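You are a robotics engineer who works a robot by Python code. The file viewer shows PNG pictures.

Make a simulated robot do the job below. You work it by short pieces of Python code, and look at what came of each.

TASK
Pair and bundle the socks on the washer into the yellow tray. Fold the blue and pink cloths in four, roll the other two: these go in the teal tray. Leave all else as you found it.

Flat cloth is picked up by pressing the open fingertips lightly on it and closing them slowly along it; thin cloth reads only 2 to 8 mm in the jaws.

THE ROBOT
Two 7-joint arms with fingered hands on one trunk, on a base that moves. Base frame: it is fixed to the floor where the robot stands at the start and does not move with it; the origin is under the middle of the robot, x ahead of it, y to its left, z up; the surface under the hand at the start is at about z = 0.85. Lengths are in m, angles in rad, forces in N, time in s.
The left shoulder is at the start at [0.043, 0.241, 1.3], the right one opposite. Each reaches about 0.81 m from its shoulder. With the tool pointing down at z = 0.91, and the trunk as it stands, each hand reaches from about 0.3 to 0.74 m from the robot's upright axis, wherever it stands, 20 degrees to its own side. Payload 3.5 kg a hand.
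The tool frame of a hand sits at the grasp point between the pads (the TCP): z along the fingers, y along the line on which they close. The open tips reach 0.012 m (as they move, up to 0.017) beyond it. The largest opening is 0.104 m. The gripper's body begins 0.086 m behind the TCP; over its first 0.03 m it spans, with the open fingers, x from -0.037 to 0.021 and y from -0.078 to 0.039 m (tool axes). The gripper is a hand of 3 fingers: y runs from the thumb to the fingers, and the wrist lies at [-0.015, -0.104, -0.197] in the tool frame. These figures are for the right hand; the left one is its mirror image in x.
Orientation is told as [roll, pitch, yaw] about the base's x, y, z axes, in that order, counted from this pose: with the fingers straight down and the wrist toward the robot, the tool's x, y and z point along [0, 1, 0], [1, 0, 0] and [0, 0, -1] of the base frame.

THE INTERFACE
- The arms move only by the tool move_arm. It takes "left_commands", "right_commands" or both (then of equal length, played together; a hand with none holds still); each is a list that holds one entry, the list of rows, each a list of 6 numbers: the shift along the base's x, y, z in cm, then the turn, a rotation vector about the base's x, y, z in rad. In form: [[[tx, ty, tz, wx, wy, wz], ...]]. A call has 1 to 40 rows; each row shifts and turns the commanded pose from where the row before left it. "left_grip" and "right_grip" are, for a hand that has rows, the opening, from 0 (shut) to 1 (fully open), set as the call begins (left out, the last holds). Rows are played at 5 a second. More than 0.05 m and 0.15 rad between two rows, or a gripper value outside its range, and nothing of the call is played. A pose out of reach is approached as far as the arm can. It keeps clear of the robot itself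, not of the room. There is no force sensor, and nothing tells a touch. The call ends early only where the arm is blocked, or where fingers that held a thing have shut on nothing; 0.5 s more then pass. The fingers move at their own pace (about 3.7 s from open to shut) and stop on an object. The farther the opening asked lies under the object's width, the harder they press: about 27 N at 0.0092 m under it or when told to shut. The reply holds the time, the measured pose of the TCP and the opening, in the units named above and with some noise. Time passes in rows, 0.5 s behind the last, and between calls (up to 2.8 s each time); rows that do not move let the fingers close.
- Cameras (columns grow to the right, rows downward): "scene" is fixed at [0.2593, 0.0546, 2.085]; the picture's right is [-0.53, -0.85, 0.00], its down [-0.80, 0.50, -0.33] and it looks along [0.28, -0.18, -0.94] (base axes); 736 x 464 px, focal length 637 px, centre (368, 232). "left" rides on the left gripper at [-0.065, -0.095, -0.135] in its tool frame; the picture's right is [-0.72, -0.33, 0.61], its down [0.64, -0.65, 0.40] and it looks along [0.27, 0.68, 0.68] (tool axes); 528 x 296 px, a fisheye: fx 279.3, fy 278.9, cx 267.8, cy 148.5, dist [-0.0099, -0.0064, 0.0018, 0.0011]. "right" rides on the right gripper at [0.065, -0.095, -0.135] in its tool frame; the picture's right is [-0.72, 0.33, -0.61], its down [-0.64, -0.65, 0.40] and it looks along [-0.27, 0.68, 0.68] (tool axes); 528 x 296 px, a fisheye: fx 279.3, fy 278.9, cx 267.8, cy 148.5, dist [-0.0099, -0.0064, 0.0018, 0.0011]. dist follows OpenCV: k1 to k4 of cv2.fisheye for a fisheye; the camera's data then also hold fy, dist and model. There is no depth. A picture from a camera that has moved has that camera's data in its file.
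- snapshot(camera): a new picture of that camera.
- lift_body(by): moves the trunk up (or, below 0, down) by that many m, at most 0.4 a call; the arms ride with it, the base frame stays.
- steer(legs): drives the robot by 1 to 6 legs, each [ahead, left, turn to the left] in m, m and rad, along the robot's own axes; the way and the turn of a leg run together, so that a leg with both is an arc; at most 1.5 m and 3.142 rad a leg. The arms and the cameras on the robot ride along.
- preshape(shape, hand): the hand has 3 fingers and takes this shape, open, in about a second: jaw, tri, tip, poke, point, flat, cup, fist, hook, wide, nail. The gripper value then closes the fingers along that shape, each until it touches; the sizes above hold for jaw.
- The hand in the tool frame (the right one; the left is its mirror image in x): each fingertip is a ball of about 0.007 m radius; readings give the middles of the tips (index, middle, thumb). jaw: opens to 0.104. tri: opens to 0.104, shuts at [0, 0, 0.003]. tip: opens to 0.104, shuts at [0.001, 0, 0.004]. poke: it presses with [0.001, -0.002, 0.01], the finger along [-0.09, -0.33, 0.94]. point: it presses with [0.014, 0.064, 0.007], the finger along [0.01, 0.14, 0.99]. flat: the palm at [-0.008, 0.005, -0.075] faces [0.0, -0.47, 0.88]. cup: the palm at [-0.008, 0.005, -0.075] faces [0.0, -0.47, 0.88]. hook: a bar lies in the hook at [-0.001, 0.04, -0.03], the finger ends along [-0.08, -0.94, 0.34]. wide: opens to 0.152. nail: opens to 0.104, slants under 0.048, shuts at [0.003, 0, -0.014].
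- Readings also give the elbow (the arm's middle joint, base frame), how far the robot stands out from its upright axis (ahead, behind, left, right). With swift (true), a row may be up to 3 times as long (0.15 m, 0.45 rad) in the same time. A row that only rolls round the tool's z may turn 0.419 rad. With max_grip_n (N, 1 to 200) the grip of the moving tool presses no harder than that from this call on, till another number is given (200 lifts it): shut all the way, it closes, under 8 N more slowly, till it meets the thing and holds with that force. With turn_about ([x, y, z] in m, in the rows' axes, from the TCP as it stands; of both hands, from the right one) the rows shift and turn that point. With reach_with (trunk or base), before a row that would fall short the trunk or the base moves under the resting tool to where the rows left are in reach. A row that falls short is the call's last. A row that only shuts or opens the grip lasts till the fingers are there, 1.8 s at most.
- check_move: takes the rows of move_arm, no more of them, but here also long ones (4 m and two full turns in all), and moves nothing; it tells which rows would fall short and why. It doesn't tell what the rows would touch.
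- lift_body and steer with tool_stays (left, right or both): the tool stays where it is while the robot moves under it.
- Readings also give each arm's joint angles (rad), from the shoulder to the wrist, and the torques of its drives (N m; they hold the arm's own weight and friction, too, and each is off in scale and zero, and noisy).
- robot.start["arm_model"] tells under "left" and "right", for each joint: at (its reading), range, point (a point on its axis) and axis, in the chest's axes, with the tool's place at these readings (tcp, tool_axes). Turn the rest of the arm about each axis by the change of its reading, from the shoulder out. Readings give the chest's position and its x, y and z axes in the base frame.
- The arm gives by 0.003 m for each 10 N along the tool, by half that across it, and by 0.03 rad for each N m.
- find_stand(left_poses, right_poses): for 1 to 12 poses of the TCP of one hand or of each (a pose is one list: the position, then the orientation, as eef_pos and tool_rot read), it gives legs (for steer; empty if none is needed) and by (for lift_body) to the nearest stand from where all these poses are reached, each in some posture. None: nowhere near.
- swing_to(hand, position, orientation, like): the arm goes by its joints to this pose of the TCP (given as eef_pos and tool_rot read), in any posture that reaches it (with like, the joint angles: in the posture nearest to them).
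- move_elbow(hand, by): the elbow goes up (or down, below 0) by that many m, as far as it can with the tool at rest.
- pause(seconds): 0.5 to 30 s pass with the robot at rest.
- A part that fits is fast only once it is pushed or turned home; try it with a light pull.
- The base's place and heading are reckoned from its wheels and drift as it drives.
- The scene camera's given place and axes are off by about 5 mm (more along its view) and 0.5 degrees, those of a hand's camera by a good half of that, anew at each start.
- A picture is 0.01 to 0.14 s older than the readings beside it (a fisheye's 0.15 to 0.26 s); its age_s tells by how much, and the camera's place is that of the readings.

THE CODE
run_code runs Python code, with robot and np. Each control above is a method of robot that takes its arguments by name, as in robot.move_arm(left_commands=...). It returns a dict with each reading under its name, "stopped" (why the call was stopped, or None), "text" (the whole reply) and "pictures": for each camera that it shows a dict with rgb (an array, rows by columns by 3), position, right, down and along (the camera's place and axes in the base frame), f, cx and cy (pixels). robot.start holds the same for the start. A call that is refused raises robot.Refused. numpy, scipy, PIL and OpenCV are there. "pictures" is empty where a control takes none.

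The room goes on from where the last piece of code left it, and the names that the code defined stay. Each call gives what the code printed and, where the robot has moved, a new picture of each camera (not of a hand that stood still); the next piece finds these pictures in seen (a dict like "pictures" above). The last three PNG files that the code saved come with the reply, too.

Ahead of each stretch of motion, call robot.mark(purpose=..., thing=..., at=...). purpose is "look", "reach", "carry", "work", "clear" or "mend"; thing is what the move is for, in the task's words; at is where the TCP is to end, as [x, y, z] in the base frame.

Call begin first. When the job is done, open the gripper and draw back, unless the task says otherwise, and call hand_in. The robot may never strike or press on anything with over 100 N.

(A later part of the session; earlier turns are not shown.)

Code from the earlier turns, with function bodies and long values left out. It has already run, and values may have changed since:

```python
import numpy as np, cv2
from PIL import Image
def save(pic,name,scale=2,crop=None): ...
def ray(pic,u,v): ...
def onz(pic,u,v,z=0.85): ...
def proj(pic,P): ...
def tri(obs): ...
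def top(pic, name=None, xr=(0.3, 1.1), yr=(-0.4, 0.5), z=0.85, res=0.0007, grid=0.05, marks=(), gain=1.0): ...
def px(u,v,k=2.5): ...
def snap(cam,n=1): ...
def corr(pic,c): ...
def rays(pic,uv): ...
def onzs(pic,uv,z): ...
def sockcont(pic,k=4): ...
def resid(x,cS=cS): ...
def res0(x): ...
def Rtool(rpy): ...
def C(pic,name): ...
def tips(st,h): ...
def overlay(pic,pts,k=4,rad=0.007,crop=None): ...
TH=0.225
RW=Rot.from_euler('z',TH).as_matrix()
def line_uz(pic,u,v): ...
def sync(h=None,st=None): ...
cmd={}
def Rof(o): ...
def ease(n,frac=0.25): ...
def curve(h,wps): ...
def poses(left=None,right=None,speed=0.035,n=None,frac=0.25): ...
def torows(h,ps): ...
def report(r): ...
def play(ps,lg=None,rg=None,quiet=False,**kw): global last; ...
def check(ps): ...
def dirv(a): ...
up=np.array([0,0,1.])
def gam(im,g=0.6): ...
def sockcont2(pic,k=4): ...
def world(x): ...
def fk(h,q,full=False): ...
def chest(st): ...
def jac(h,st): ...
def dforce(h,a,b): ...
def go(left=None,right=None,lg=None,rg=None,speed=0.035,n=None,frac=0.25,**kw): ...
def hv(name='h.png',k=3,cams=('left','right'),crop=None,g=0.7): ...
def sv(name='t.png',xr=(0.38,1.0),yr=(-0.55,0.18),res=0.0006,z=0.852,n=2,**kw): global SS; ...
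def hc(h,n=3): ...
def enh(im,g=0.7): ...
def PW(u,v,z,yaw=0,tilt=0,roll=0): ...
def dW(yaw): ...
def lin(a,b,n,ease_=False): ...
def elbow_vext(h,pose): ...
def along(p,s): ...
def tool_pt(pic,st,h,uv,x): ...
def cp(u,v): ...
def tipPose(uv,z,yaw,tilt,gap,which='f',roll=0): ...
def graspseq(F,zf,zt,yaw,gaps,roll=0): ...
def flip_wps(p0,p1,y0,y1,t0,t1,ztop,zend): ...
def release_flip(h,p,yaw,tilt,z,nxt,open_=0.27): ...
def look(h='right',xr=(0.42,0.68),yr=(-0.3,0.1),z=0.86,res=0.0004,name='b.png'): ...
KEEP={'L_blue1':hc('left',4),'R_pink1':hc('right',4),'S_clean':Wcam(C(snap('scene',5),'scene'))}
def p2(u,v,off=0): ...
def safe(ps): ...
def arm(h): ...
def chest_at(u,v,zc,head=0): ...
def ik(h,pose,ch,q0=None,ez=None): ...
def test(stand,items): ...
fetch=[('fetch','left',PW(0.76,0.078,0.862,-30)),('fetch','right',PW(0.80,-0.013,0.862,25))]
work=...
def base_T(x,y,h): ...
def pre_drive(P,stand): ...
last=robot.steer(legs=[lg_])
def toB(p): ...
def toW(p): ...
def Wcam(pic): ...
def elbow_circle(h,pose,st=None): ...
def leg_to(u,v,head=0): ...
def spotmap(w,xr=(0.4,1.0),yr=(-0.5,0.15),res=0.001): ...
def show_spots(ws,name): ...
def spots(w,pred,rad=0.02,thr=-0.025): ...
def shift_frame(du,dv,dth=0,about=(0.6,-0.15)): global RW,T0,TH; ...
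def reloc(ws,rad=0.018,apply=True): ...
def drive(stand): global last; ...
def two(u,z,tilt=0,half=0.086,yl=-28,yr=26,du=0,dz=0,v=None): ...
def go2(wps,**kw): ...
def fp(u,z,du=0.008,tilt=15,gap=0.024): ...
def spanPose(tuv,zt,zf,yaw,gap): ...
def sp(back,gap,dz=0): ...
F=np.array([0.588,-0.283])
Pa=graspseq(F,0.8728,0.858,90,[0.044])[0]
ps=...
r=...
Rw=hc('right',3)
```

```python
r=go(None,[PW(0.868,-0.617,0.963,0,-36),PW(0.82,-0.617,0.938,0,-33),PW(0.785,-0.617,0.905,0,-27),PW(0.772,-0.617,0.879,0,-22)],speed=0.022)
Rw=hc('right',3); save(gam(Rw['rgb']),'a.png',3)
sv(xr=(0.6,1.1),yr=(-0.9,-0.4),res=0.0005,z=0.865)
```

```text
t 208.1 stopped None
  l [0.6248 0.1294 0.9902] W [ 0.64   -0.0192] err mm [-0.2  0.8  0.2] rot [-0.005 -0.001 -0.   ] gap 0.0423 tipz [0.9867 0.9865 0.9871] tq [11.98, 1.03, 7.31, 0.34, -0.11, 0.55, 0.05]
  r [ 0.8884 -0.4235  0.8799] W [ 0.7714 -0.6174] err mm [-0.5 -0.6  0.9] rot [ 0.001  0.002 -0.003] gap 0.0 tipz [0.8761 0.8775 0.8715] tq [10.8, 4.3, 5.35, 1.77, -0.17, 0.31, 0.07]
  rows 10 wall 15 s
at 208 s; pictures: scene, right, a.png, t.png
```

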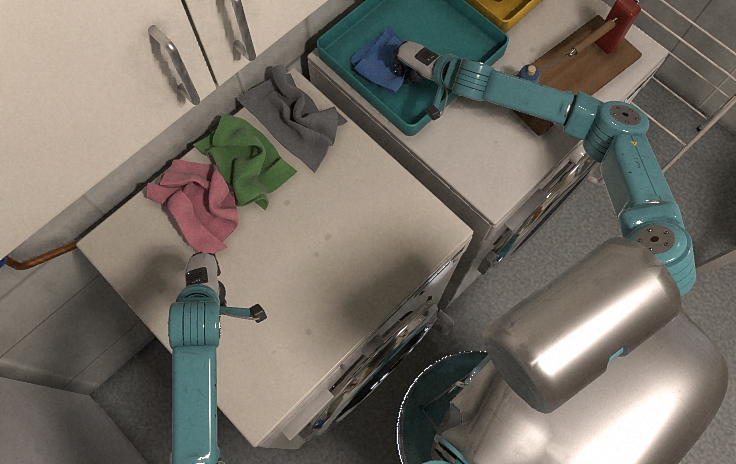

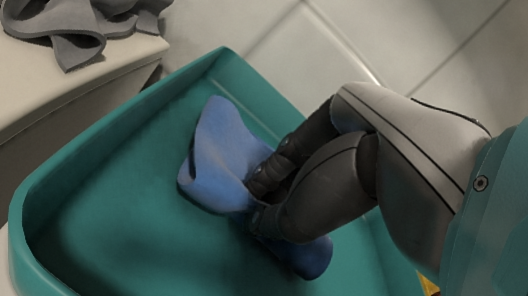

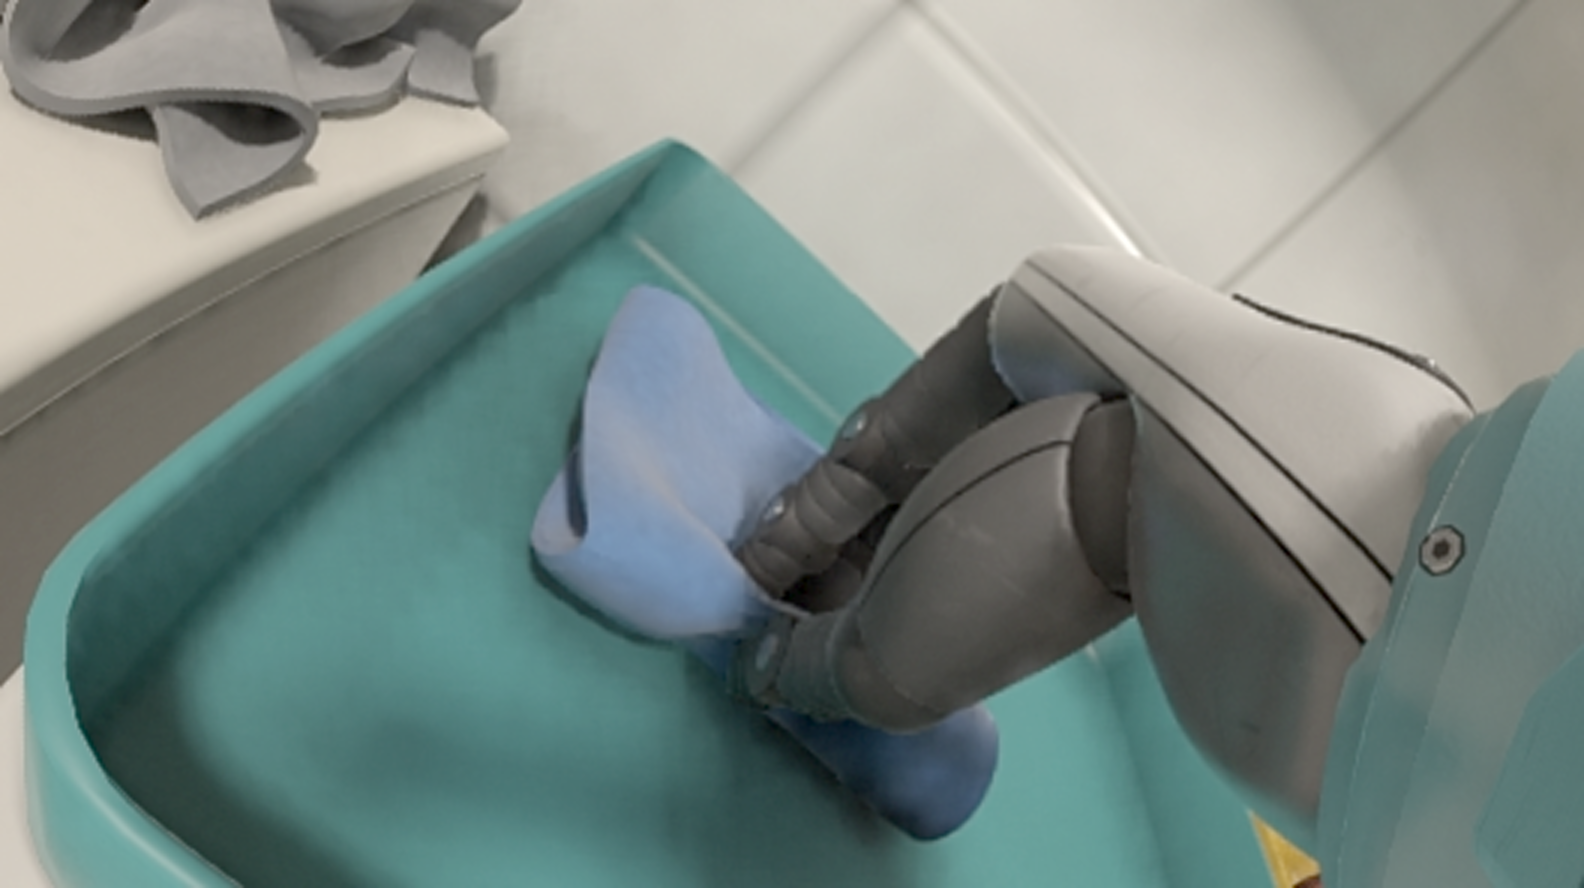

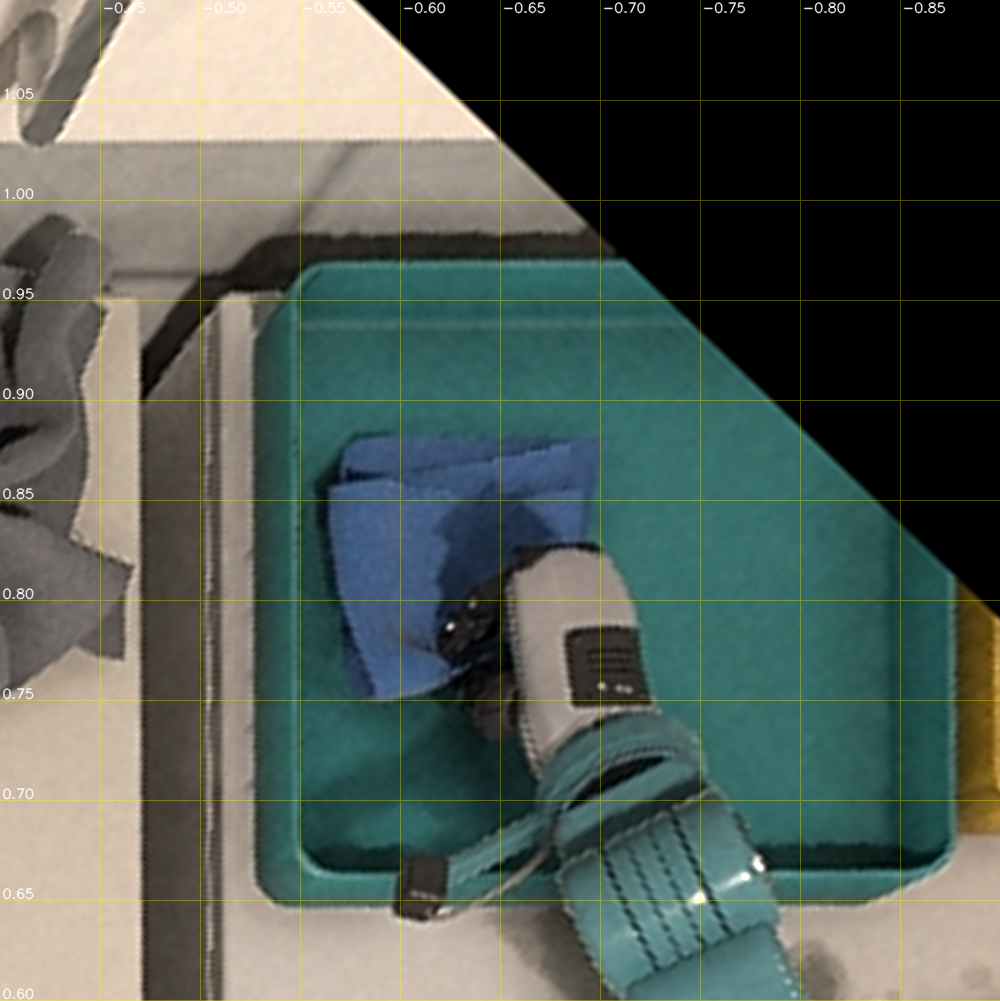

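```python
sv('t.png',xr=(0.38,1.02),yr=(-1.15,0.15),res=0.0009,z=0.86,grid=0.05)
s=snap('scene',2); Image.fromarray(cv2.resize(s['rgb'],None,fx=2,fy=2,interpolation=cv2.INTER_CUBIC)).save('s.png')
hv('h.png',2,cams=('right','left'))
```

```text
at 208 s; pictures: t.png, s.png, h.png
```

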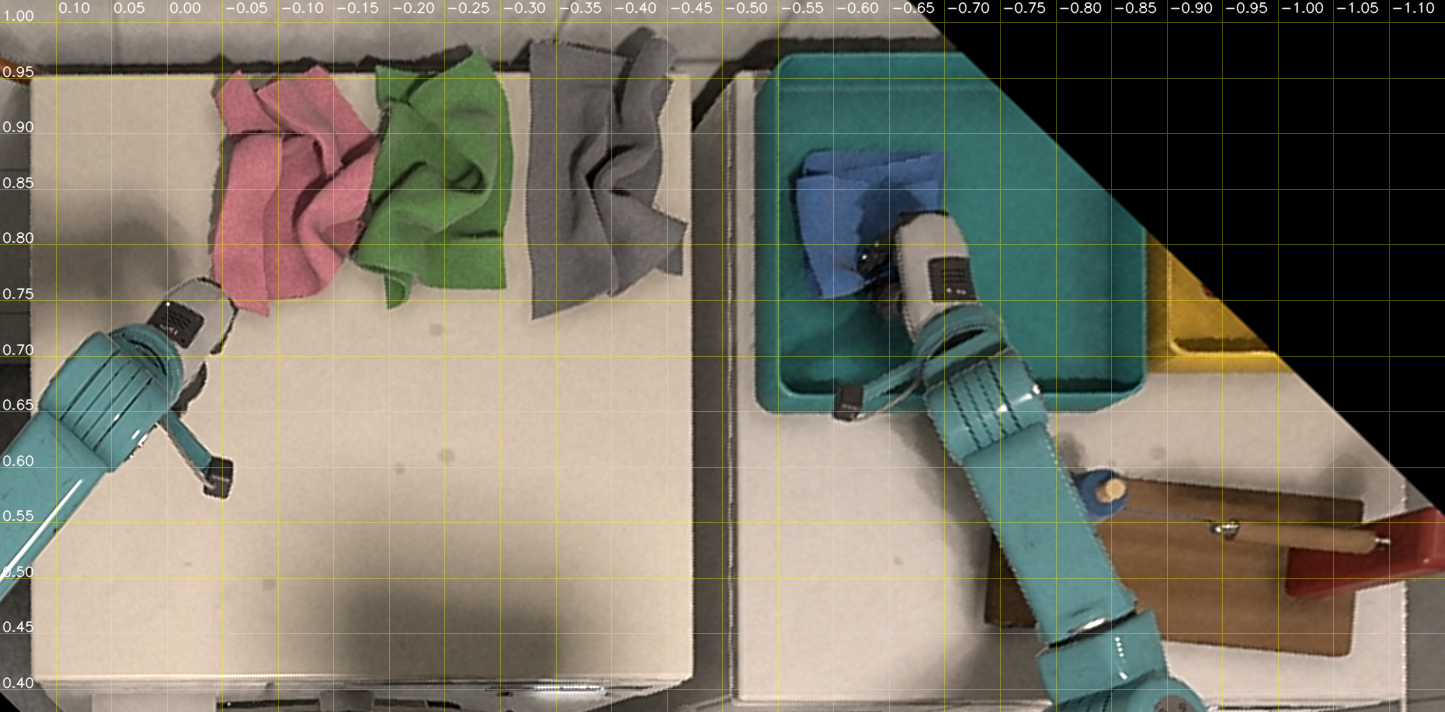

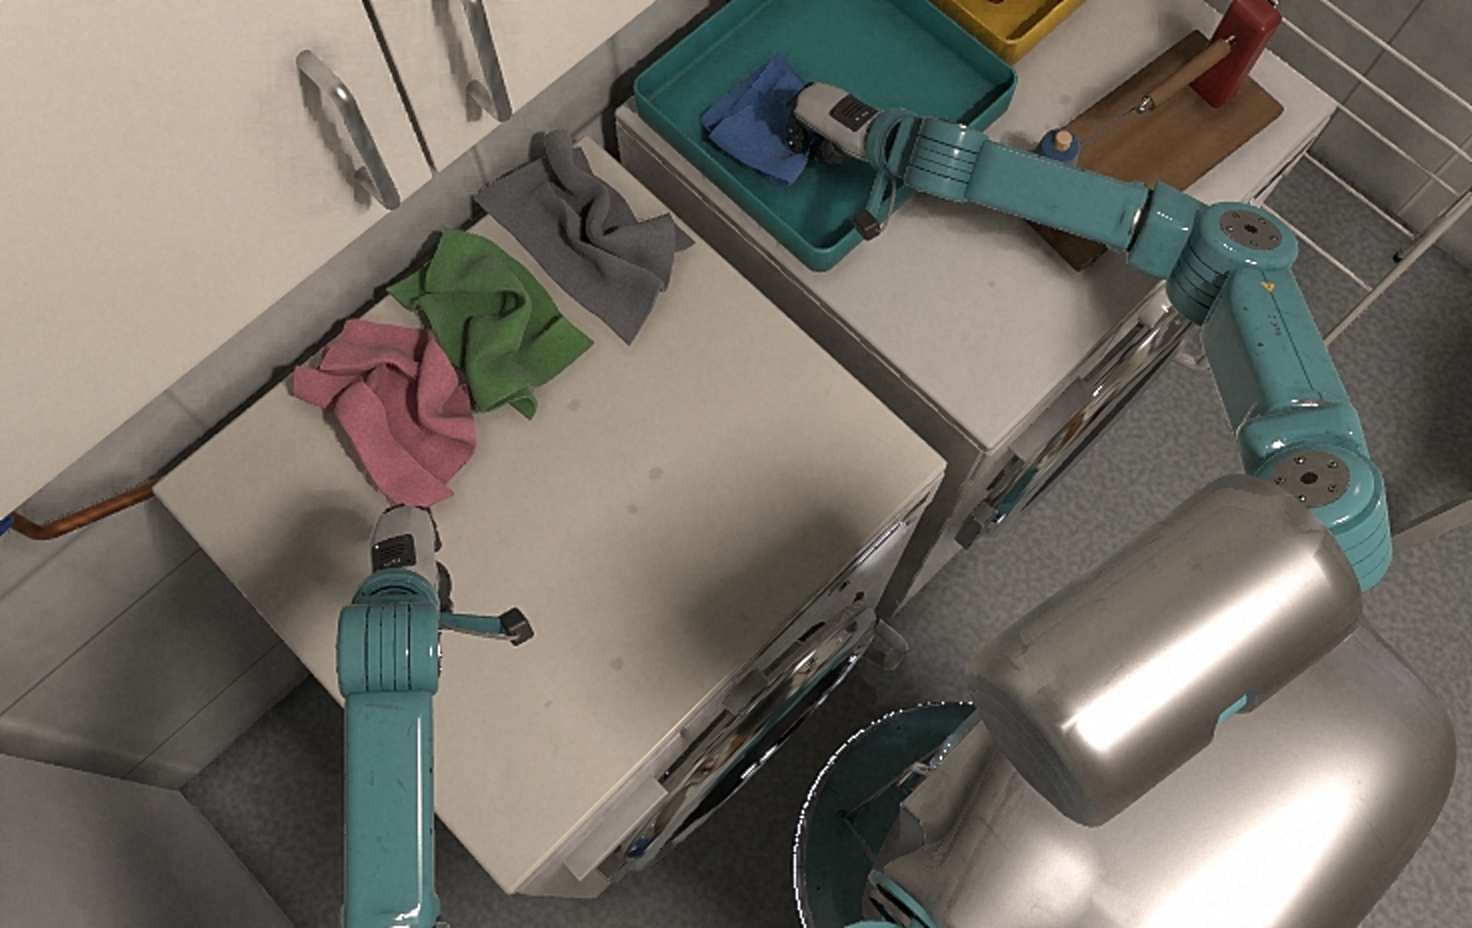

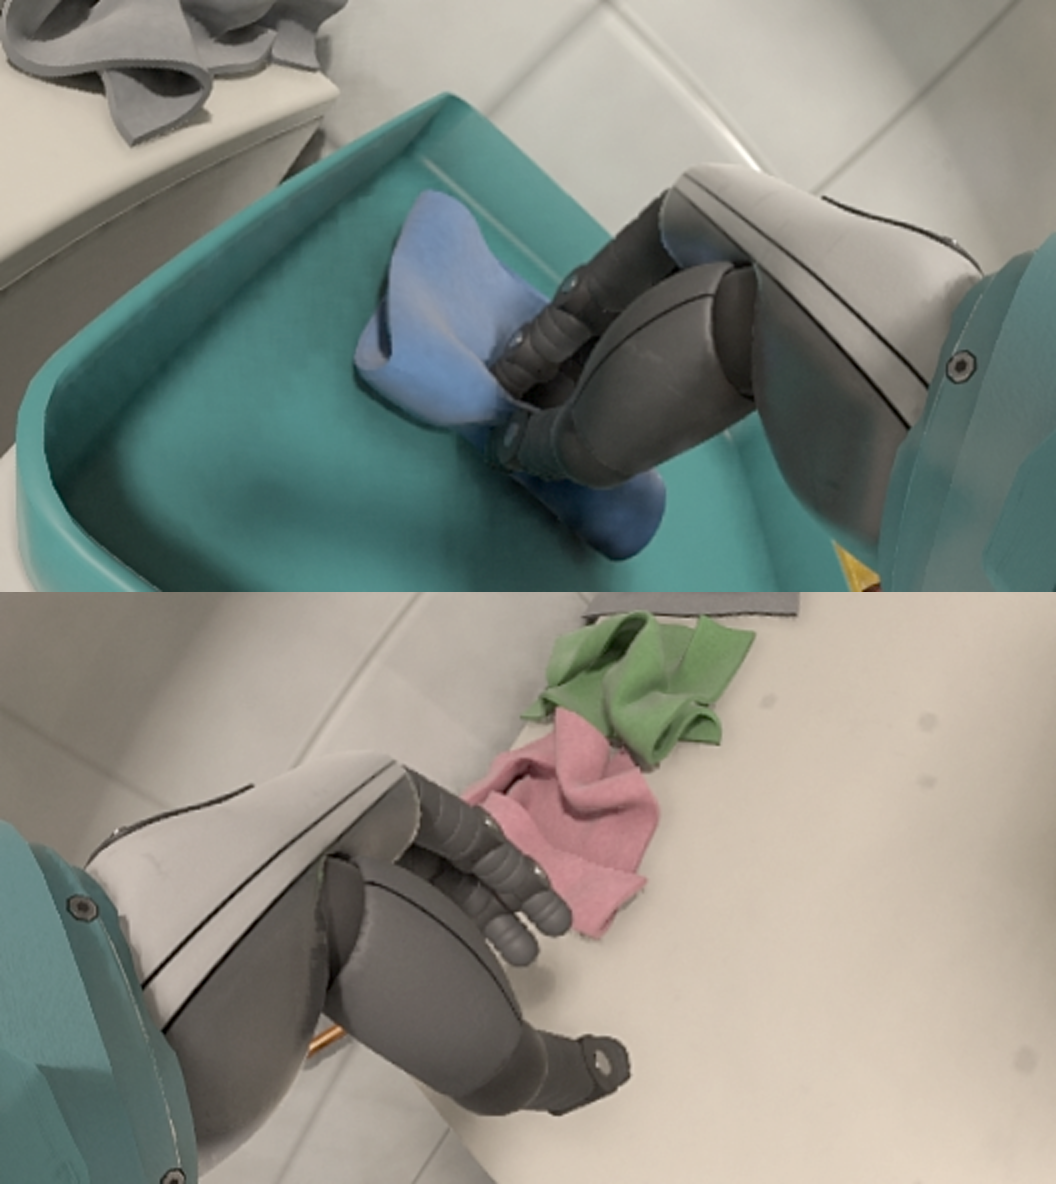

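```python
print(toW(tips(last,'right')))
T0=toW(tips(last,'right'))[2]
gaps=np.linspace(0.012,0.05,6)
ps=[]
for i,g_ in enumerate(gaps):
    tl=np.interp(i,[0,5],[-20,-12])
    P=tipPose((T0[0]-0.003*i/5,T0[1]),np.interp(i,[0,5],[T0[2],T0[2]-0.003]),0,tl,g_,'t'); ps.append(P)
    print(toW(P[0]).round(4), toW(P[0]+P[1]@np.array([0,g_/2+0.007,0.0035])).round(4))
print(check({'right':ps}))
P2=PW(0.86,-0.62,0.877,0,-10)
test((0.07,-0.283,1.16,0),[('a','right',PW(0.80,-0.63,0.877,0,-10)),('b','right',PW(0.86,-0.62,0.877,0,-10)),('c','right',PW(0.86,-0.62,0.877,-15,-22))])
```

```text
[[ 0.7741 -0.6126  0.8761]
 [ 0.7788 -0.6283  0.8775]
 [ 0.7576 -0.6241  0.8715]]
[ 0.7686 -0.6241  0.8793] [ 0.782  -0.6241  0.8804]
[ 0.7718 -0.6241  0.8796] [ 0.7888 -0.6241  0.8816]
[ 0.7751 -0.6241  0.8797] [ 0.7958 -0.6241  0.8823]
[ 0.7784 -0.6241  0.8795] [ 0.8029 -0.6241  0.8825]
[ 0.7818 -0.6241  0.8792] [ 0.81   -0.6241  0.8824]
[ 0.7851 -0.6241  0.8786] [ 0.8172 -0.6241  0.8819]
right hand would fall short: row 1, 2, 3, 4, 5, 6 (row 1: the arm is stretched; short by 1.131 m and 0.035 rad; no clear posture reaches the last pose from here; with reach_with the robot looks for a place from which the rows are in reach)
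right fingertips at the last pose, as now bent (base frame): [[1.664, -1.049, 1.747], [1.672, -1.063, 1.747], [1.65, -1.064, 1.745]]
  a        r err 0.000 q4 0.96 q6 -0.73 q2 0.67 q7 0.39 elbow [ 0.39 -0.69  1.08]
  b        r err 0.119 q4 0.20 q6 -0.61 q2 0.27 q7 -0.16 elbow [ 0.44 -0.58  1.1 ]
  c        r err 0.000 q4 0.69 q6 -0.63 q2 0.42 q7 0.88 elbow [ 0.42 -0.62  1.06]
at 208 s; pictures: scene
```

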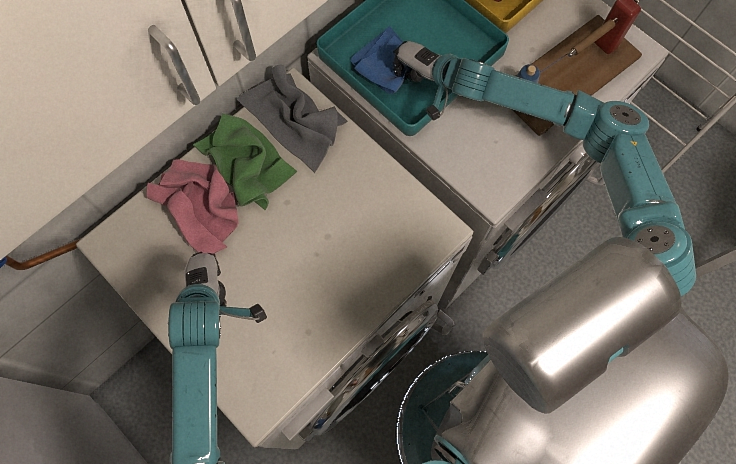

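```python
print(cmd['right']); print(ps[0]); print(torows('right',ps))
```

```text
(array([ 0.8889, -0.4229,  0.879 ]), array([[-0.2267,  0.903 ,  0.3648],
       [ 0.974 ,  0.2102,  0.0849],
       [-0.    ,  0.3746, -0.9272]]))
(array([ 1.6476, -1.0576,  1.7508]), array([[-0.2267,  0.9152,  0.3331],
       [ 0.974 ,  0.2131,  0.0776],
       [ 0.    ,  0.342 , -0.9397]]))
[[75.87230830170292, -63.465493650333215, 87.183082817698, -0.007915046926285856, 0.03399737800627465, 8.359541034938194e-17], [0.31336083138602255, 0.07295461681846582, 0.02887838254823638, -0.006332037541028733, 0.02719790240501966, 5.706355559385194e-18], [0.3187578169755234, 0.07421110766294703, 0.008070339695143147, -0.006332037541028717, 0.027197902405019684, -7.678504571001692e-18], [0.3233105595986441, 0.07527104738827006, -0.012969956892838752, -0.006332037541028721, 0.027197902405019698, -6.709372926117983e-18], [0.3270108511083336, 0.07613252502736145, -0.034210259797218256, -0.006332037541028731, 0.027197902405019736, 1.8257626932284696e-17], [0.32985158067033726, 0.07679388508234908, -0.05561803827811573, -0.006332037541028719, 0.027197902405019722, -1.1453373984989285e-17]]
at 208 s; pictures: none, as the robot has not moved
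```

```python
th_=T0.copy()
T0=tips(last,'right')[2]-RW@th_
print(T0,TH, toW(cmd['right'][0]), toW(np.r_[last['robot x, y, heading'][:2],0]))
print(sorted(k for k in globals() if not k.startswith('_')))
ps=[]
for i,g_ in enumerate(np.linspace(0.012,0.05,6)):
    tl=np.interp(i,[0,5],[-20,-12])
    ps.append(tipPose((th_[0]-0.003*i/5,th_[1]),np.interp(i,[0,5],[th_[2],th_[2]-0.003]),0,tl,g_,'t'))
print(np.round(torows('right',ps),3)); print(check({'right':ps}))
test((0.07,-0.283,1.16,0),[('a','right',PW(0.80,-0.63,0.877,0,-10)),('b','right',PW(0.86,-0.62,0.877,0,-10)),('c','right',PW(0.86,-0.62,0.877,-15,-22))])
```

```text
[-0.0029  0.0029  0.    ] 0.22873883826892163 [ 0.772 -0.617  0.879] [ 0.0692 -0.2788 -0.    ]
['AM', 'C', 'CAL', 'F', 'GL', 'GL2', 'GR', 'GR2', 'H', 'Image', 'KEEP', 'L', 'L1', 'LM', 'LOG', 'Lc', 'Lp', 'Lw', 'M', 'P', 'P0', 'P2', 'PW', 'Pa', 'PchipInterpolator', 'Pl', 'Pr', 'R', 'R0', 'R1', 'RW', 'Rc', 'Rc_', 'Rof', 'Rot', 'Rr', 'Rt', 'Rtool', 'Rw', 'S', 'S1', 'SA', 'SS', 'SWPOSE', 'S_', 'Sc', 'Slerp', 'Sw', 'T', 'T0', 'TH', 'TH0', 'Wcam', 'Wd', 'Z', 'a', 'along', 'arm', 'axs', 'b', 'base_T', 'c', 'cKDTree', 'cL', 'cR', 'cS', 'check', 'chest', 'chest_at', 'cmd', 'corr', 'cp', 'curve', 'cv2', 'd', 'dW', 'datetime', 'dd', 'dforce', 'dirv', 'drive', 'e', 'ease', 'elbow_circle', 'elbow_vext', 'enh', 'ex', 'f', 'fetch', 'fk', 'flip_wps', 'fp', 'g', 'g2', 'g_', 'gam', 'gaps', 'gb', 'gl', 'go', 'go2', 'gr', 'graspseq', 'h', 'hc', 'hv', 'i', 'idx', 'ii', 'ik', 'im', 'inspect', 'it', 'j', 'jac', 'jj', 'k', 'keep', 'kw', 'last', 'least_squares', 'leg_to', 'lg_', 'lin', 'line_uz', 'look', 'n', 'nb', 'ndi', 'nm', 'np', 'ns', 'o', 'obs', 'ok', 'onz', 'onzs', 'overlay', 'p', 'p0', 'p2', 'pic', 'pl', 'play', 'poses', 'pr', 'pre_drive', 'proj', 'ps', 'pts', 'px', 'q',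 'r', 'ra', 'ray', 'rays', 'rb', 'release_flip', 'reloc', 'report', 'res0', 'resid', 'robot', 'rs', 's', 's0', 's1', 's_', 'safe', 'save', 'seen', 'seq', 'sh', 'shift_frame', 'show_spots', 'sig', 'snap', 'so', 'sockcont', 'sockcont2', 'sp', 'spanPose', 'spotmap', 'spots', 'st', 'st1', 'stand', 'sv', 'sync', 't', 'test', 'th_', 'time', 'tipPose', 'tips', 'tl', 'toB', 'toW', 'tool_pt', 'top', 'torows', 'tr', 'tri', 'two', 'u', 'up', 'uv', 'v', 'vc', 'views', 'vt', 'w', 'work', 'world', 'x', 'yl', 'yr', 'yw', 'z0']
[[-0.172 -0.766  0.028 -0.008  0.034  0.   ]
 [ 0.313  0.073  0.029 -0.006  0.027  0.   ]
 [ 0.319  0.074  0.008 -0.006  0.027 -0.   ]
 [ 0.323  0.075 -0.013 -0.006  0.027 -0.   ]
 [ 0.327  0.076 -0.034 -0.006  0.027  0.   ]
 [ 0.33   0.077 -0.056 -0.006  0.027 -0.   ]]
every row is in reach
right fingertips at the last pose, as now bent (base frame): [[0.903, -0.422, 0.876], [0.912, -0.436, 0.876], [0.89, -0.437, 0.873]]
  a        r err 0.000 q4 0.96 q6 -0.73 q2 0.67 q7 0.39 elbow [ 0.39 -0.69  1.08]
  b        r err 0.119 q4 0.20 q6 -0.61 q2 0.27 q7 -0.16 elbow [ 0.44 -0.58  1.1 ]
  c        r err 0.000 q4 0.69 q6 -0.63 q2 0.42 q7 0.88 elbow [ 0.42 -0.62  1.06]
at 208 s; pictures: scene
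```

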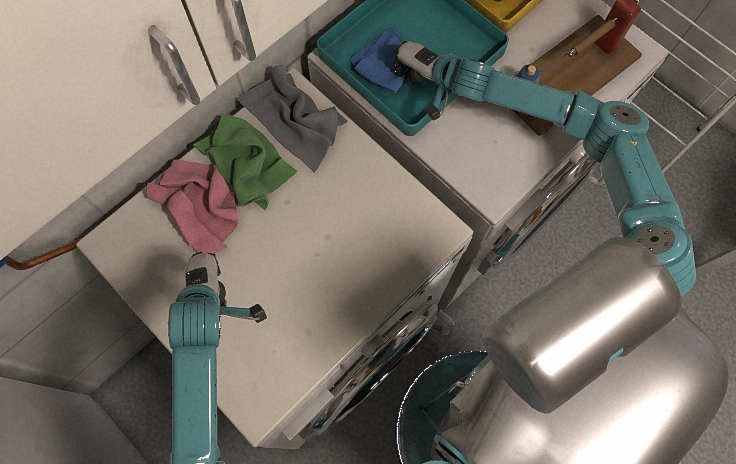

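```python
FRAME_BAK=(T0.copy(),TH)
ps=[]
for i,g_ in enumerate(np.linspace(0.012,0.046,7)):
    tl=np.interp(i,[0,6],[-21,-13])
    ps.append(tipPose((np.interp(i,[0,6],[0.759,0.750]),-0.617),np.interp(i,[0,6],[0.8715,0.869]),0,tl,g_,'t'))
robot.mark(purpose='clear',thing='blue cloth',at=[float(x) for x in ps[-1][0]])
play(safe({'right':ps}),rg=0.44)
print(toW(tips(last,'right')))
sv('t.png',xr=(0.62,1.0),yr=(-0.9,-0.5),res=0.0005,z=0.865,grid=0.02)
hv('h.png',2,cams=('right',))
```

```text
t 210.0 stopped None
  l [0.6248 0.1293 0.9902] W [ 0.64   -0.0193] err mm [-0.2  0.7  0.2] rot [-0.005 -0.001 -0.   ] gap 0.0423 tipz [0.9867 0.9865 0.9871] tq [11.68, 1.07, 7.17, 0.04, -0.1, 0.52, 0.07]
  r [ 0.8941 -0.4222  0.8798] W [ 0.7772 -0.6174] err mm [-1.1 -0.7  0.6] rot [ 0.001  0.002 -0.001] gap 0.0455 tipz [0.8822 0.8818 0.8698] tq [12.94, 3.73, 5.63, 1.89, -0.27, 0.61, 0.07]
  rows 7 wall 9 s
[[ 0.8074 -0.6118  0.8822]
 [ 0.8077 -0.6284  0.8818]
 [ 0.7476 -0.6168  0.8698]]
at 210 s; pictures: scene, right, t.png, h.png
```

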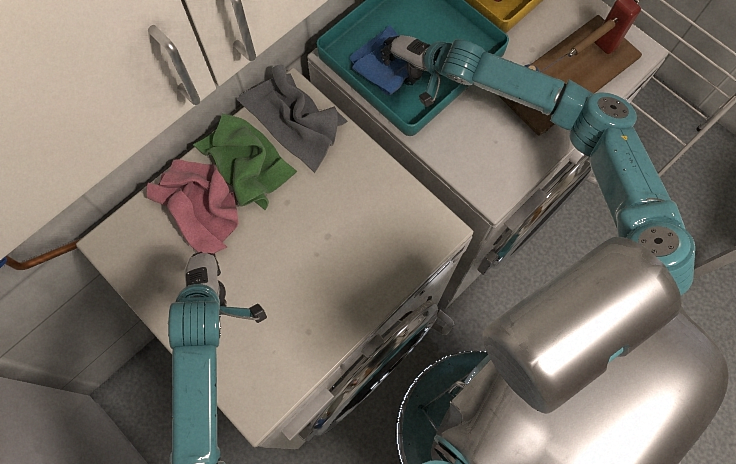

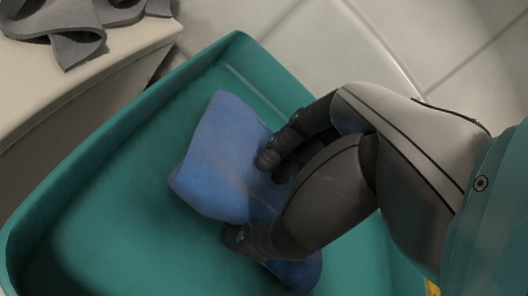

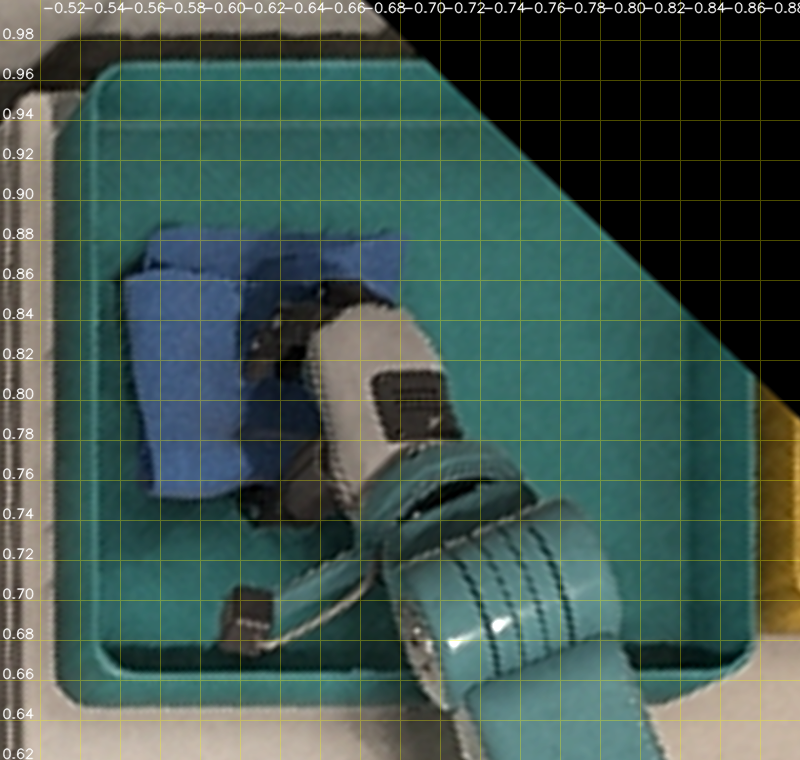

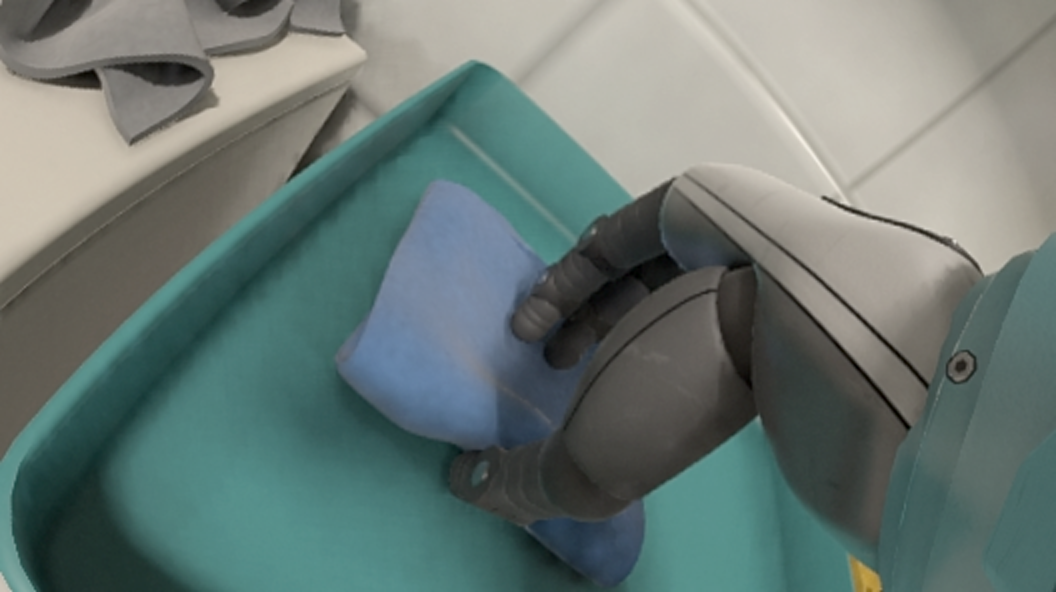

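```python
g_=0.0455
a=tipPose((0.750,-0.617),0.8635,0,-13,g_,'t')
b=tipPose((0.775,-0.621),0.8632,-1,-13,g_,'t')
c=tipPose((0.803,-0.625),0.8632,-2,-13,g_,'t')
ps=lin(cmd['right'],a,2)+lin(a,b,3)+lin(b,c,4,True)
print(check({'right':ps}))
test((0.069,-0.279,1.16,0),[('c','right',c)])
```

```text
every row is in reach
right fingertips at the last pose, as now bent (base frame): [[0.977, -0.407, 0.877], [0.98, -0.424, 0.877], [0.919, -0.424, 0.864]]
  c        r err 0.000 q4 0.72 q6 -0.65 q2 0.52 q7 0.28 elbow [ 0.41 -0.65  1.07]
at 210 s; pictures: scene
```

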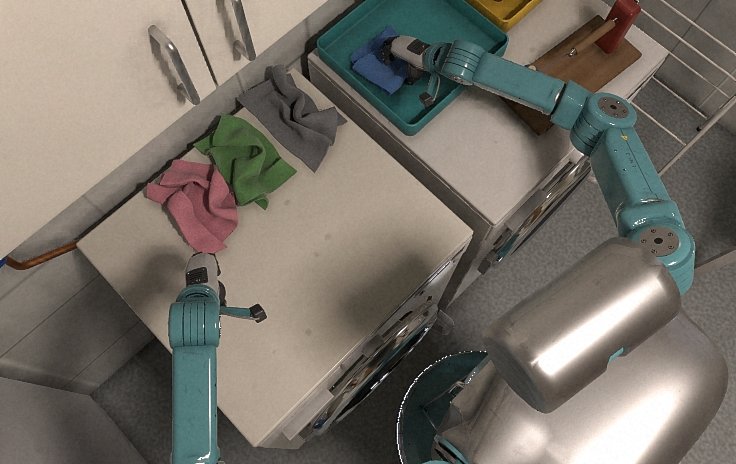

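```python
robot.mark(purpose='carry',thing='blue cloth',at=[float(x) for x in c[0]])
ps=lin(cmd['right'],a,2)+lin(a,c,7,True)
play(safe({'right':ps}))
print(toW(tips(last,'right')))
sv('t.png',xr=(0.62,1.0),yr=(-0.9,-0.5),res=0.0005,z=0.865,grid=0.02)
hv('h.png',2,cams=('right',))
```

```text
t 212.1 stopped None
  l [0.6248 0.1295 0.9902] W [ 0.64   -0.0191] err mm [-0.2  0.9  0.2] rot [-0.005 -0.001 -0.   ] gap 0.0423 tipz [0.9867 0.9865 0.9871] tq [11.67, 1.0, 7.16, 0.16, -0.13, 0.55, 0.03]
  r [ 0.948  -0.4186  0.8738] W [ 0.8305 -0.6262] err mm [-0.6 -0.3  0.5] rot [ 0.004  0.003 -0.001] gap 0.0462 tipz [0.8758 0.8758 0.8638] tq [15.26, 1.86, 3.96, 1.64, -0.15, 0.55, 0.07]
  rows 9 wall 10 s
[[ 0.86   -0.6207  0.8758]
 [ 0.8606 -0.6382  0.8758]
 [ 0.8009 -0.6245  0.8638]]
at 212 s; pictures: scene, right, t.png, h.png
```

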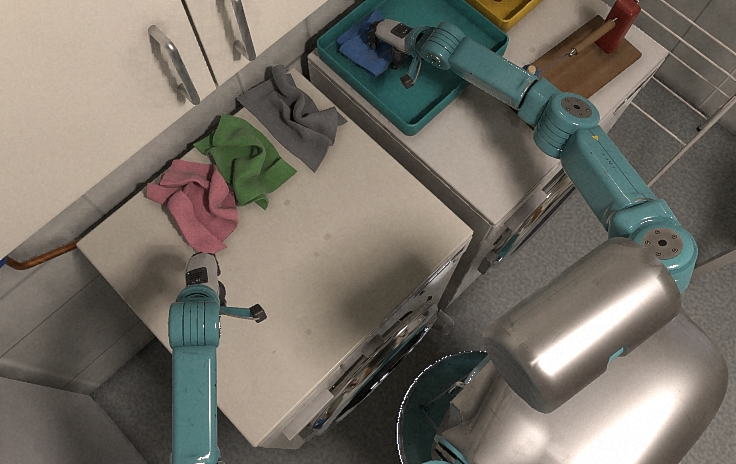

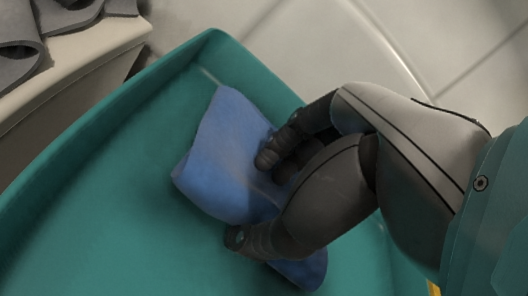

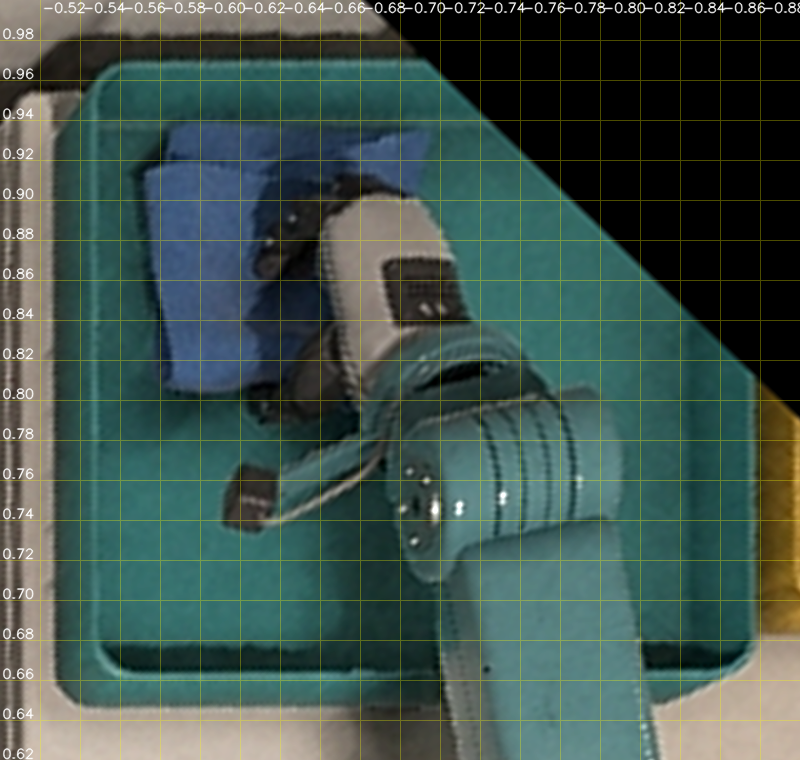

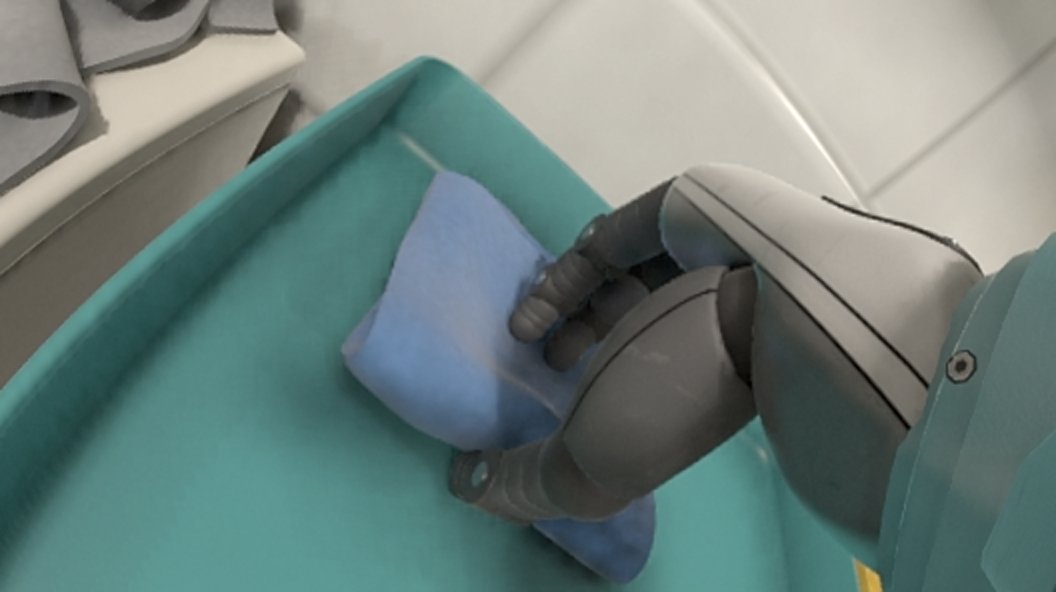

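```python
c2=tipPose((0.818,-0.627),0.8645,-3,-14,g_,'t')
robot.mark(purpose='work',thing='blue cloth',at=[float(x) for x in c2[0]])
play(safe({'right':lin(cmd['right'],c2,4,True)}))
print(toW(tips(last,'right')))
sv('t.png',xr=(0.62,1.0),yr=(-0.9,-0.5),res=0.0005,z=0.865,grid=0.02)
hv('h.png',2,cams=('right',))
```

```text
t 213.4 stopped None
  l [0.6248 0.1295 0.9902] W [ 0.64   -0.0191] err mm [-0.2  0.9  0.2] rot [-0.005 -0.001 -0.   ] gap 0.0423 tipz [0.9867 0.9865 0.9871] tq [11.8, 0.79, 7.25, 0.34, -0.09, 0.53, 0.05]
  r [ 0.9626 -0.4172  0.8754] W [ 0.8451 -0.6281] err mm [-1.   0.1  0.3] rot [0.002 0.001 0.004] gap 0.0463 tipz [0.8785 0.878  0.8649] tq [16.1, 1.69, 3.23, 1.98, -0.08, 0.68, 0.06]
  rows 4 wall 6 s
[[ 0.8758 -0.6232  0.8785]
 [ 0.875  -0.6405  0.878 ]
 [ 0.8157 -0.6261  0.8649]]
at 213 s; pictures: scene, right, t.png, h.png
```

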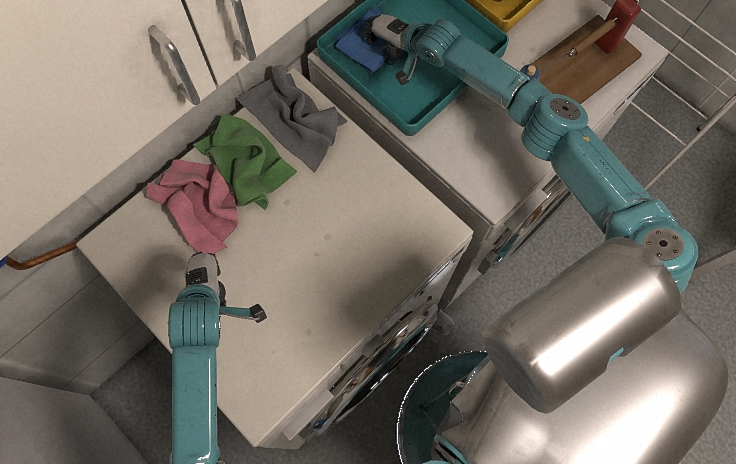

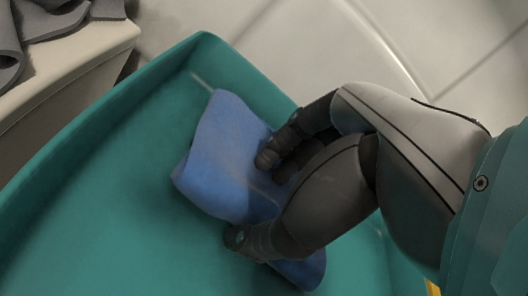

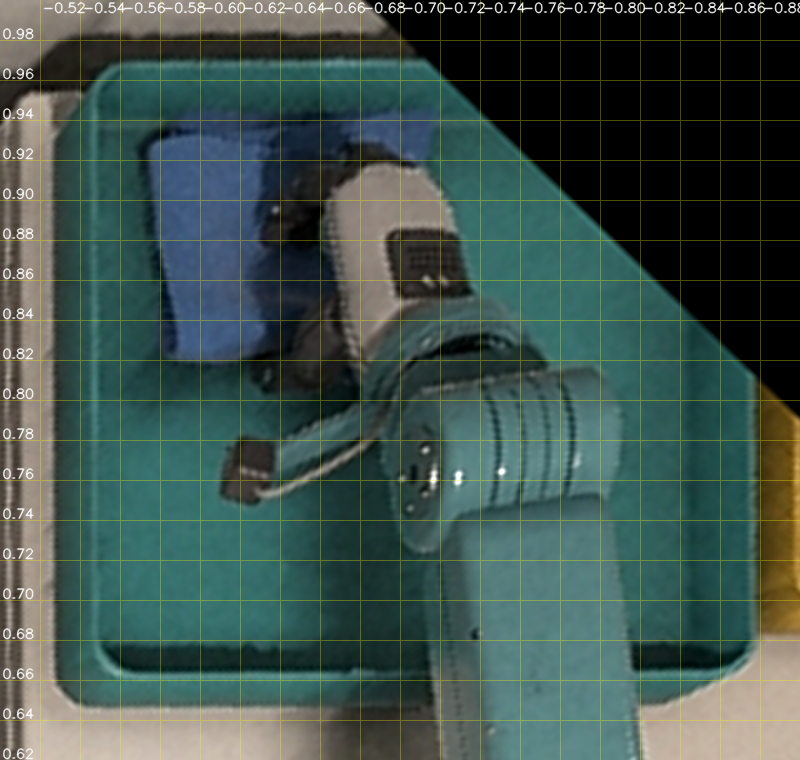

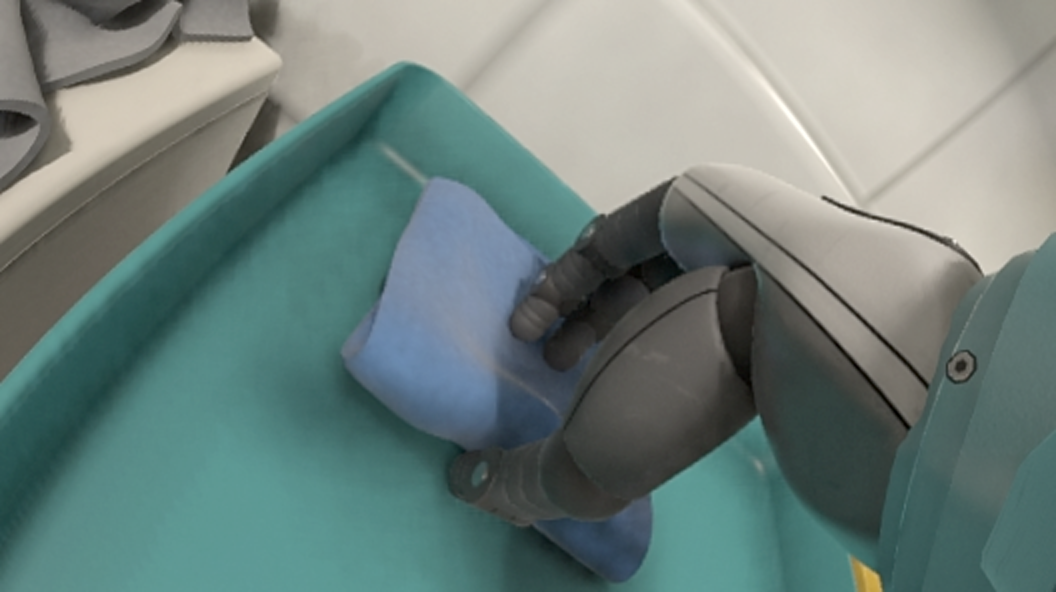

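```python
print(fetch,work)
sv('t.png',xr=(0.70,1.0),yr=(-0.34,0.0),res=0.0003,z=0.86,grid=0.02,n=6)
im=snap('left',4)['rgb']; Image.fromarray(cv2.resize(gam(im,0.8)[0:190,200:400],None,fx=5,fy=5,interpolation=cv2.INTER_CUBIC)).save('h.png')
print(list(KEEP.keys()))
```

```text
[('fetch', 'left', (array([0.7234, 0.2456, 0.862 ]), array([[ 0.2942,  0.9557,  0.    ],
       [ 0.9557, -0.2942,  0.    ],
       [ 0.    ,  0.    , -1.    ]]))), ('fetch', 'right', (array([0.7827, 0.1658, 0.862 ]), array([[-0.6142,  0.7892,  0.    ],
       [ 0.7892,  0.6142,  0.    ],
       [ 0.    ,  0.    , -1.    ]])))] [('hang', 'left', (array([0.6801, 0.1659, 1.12  ]), array([[ 0.2942,  0.9412,  0.166 ],
       [ 0.9557, -0.2897, -0.0511],
       [ 0.    ,  0.1736, -0.9848]]))), ('hang', 'right', (array([ 0.7292, -0.0485,  1.12  ]), array([[-0.6806,  0.7215,  0.1272],
       [ 0.7326,  0.6703,  0.1182],
       [ 0.    ,  0.1736, -0.9848]]))), ('near', 'left', (array([0.4559, 0.1146, 0.865 ]), array([[ 0.2942,  0.9557,  0.    ],
       [ 0.9557, -0.2942,  0.    ],
       [ 0.    ,  0.    , -1.    ]]))), ('near', 'right', (array([ 0.505 , -0.0998,  0.865 ]), array([[-0.6806,  0.7326,  0.    ],
       [ 0.7326,  0.6806,  0.    ],
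       [ 0.    ,  0.    , -1.    ]]))), ('far', 'left', (array([0.6704, 0.1637, 0.87  ]), array([[ 0.2942,  0.8277, -0.4779],
       [ 0.9557, -0.2548,  0.1471],
       [ 0.    , -0.5   , -0.866 ]]))), ('far', 'right', (array([ 0.7195, -0.0508,  0.87  ]), array([[-0.6806,  0.6345, -0.3663],
       [ 0.7326,  0.5894, -0.3403],
       [-0.    , -0.5   , -0.866 ]])))]
['L_blue1', 'R_pink1', 'S_clean', 'R_tray', 'L_tray']
at 213 s; pictures: t.png, h.png
```

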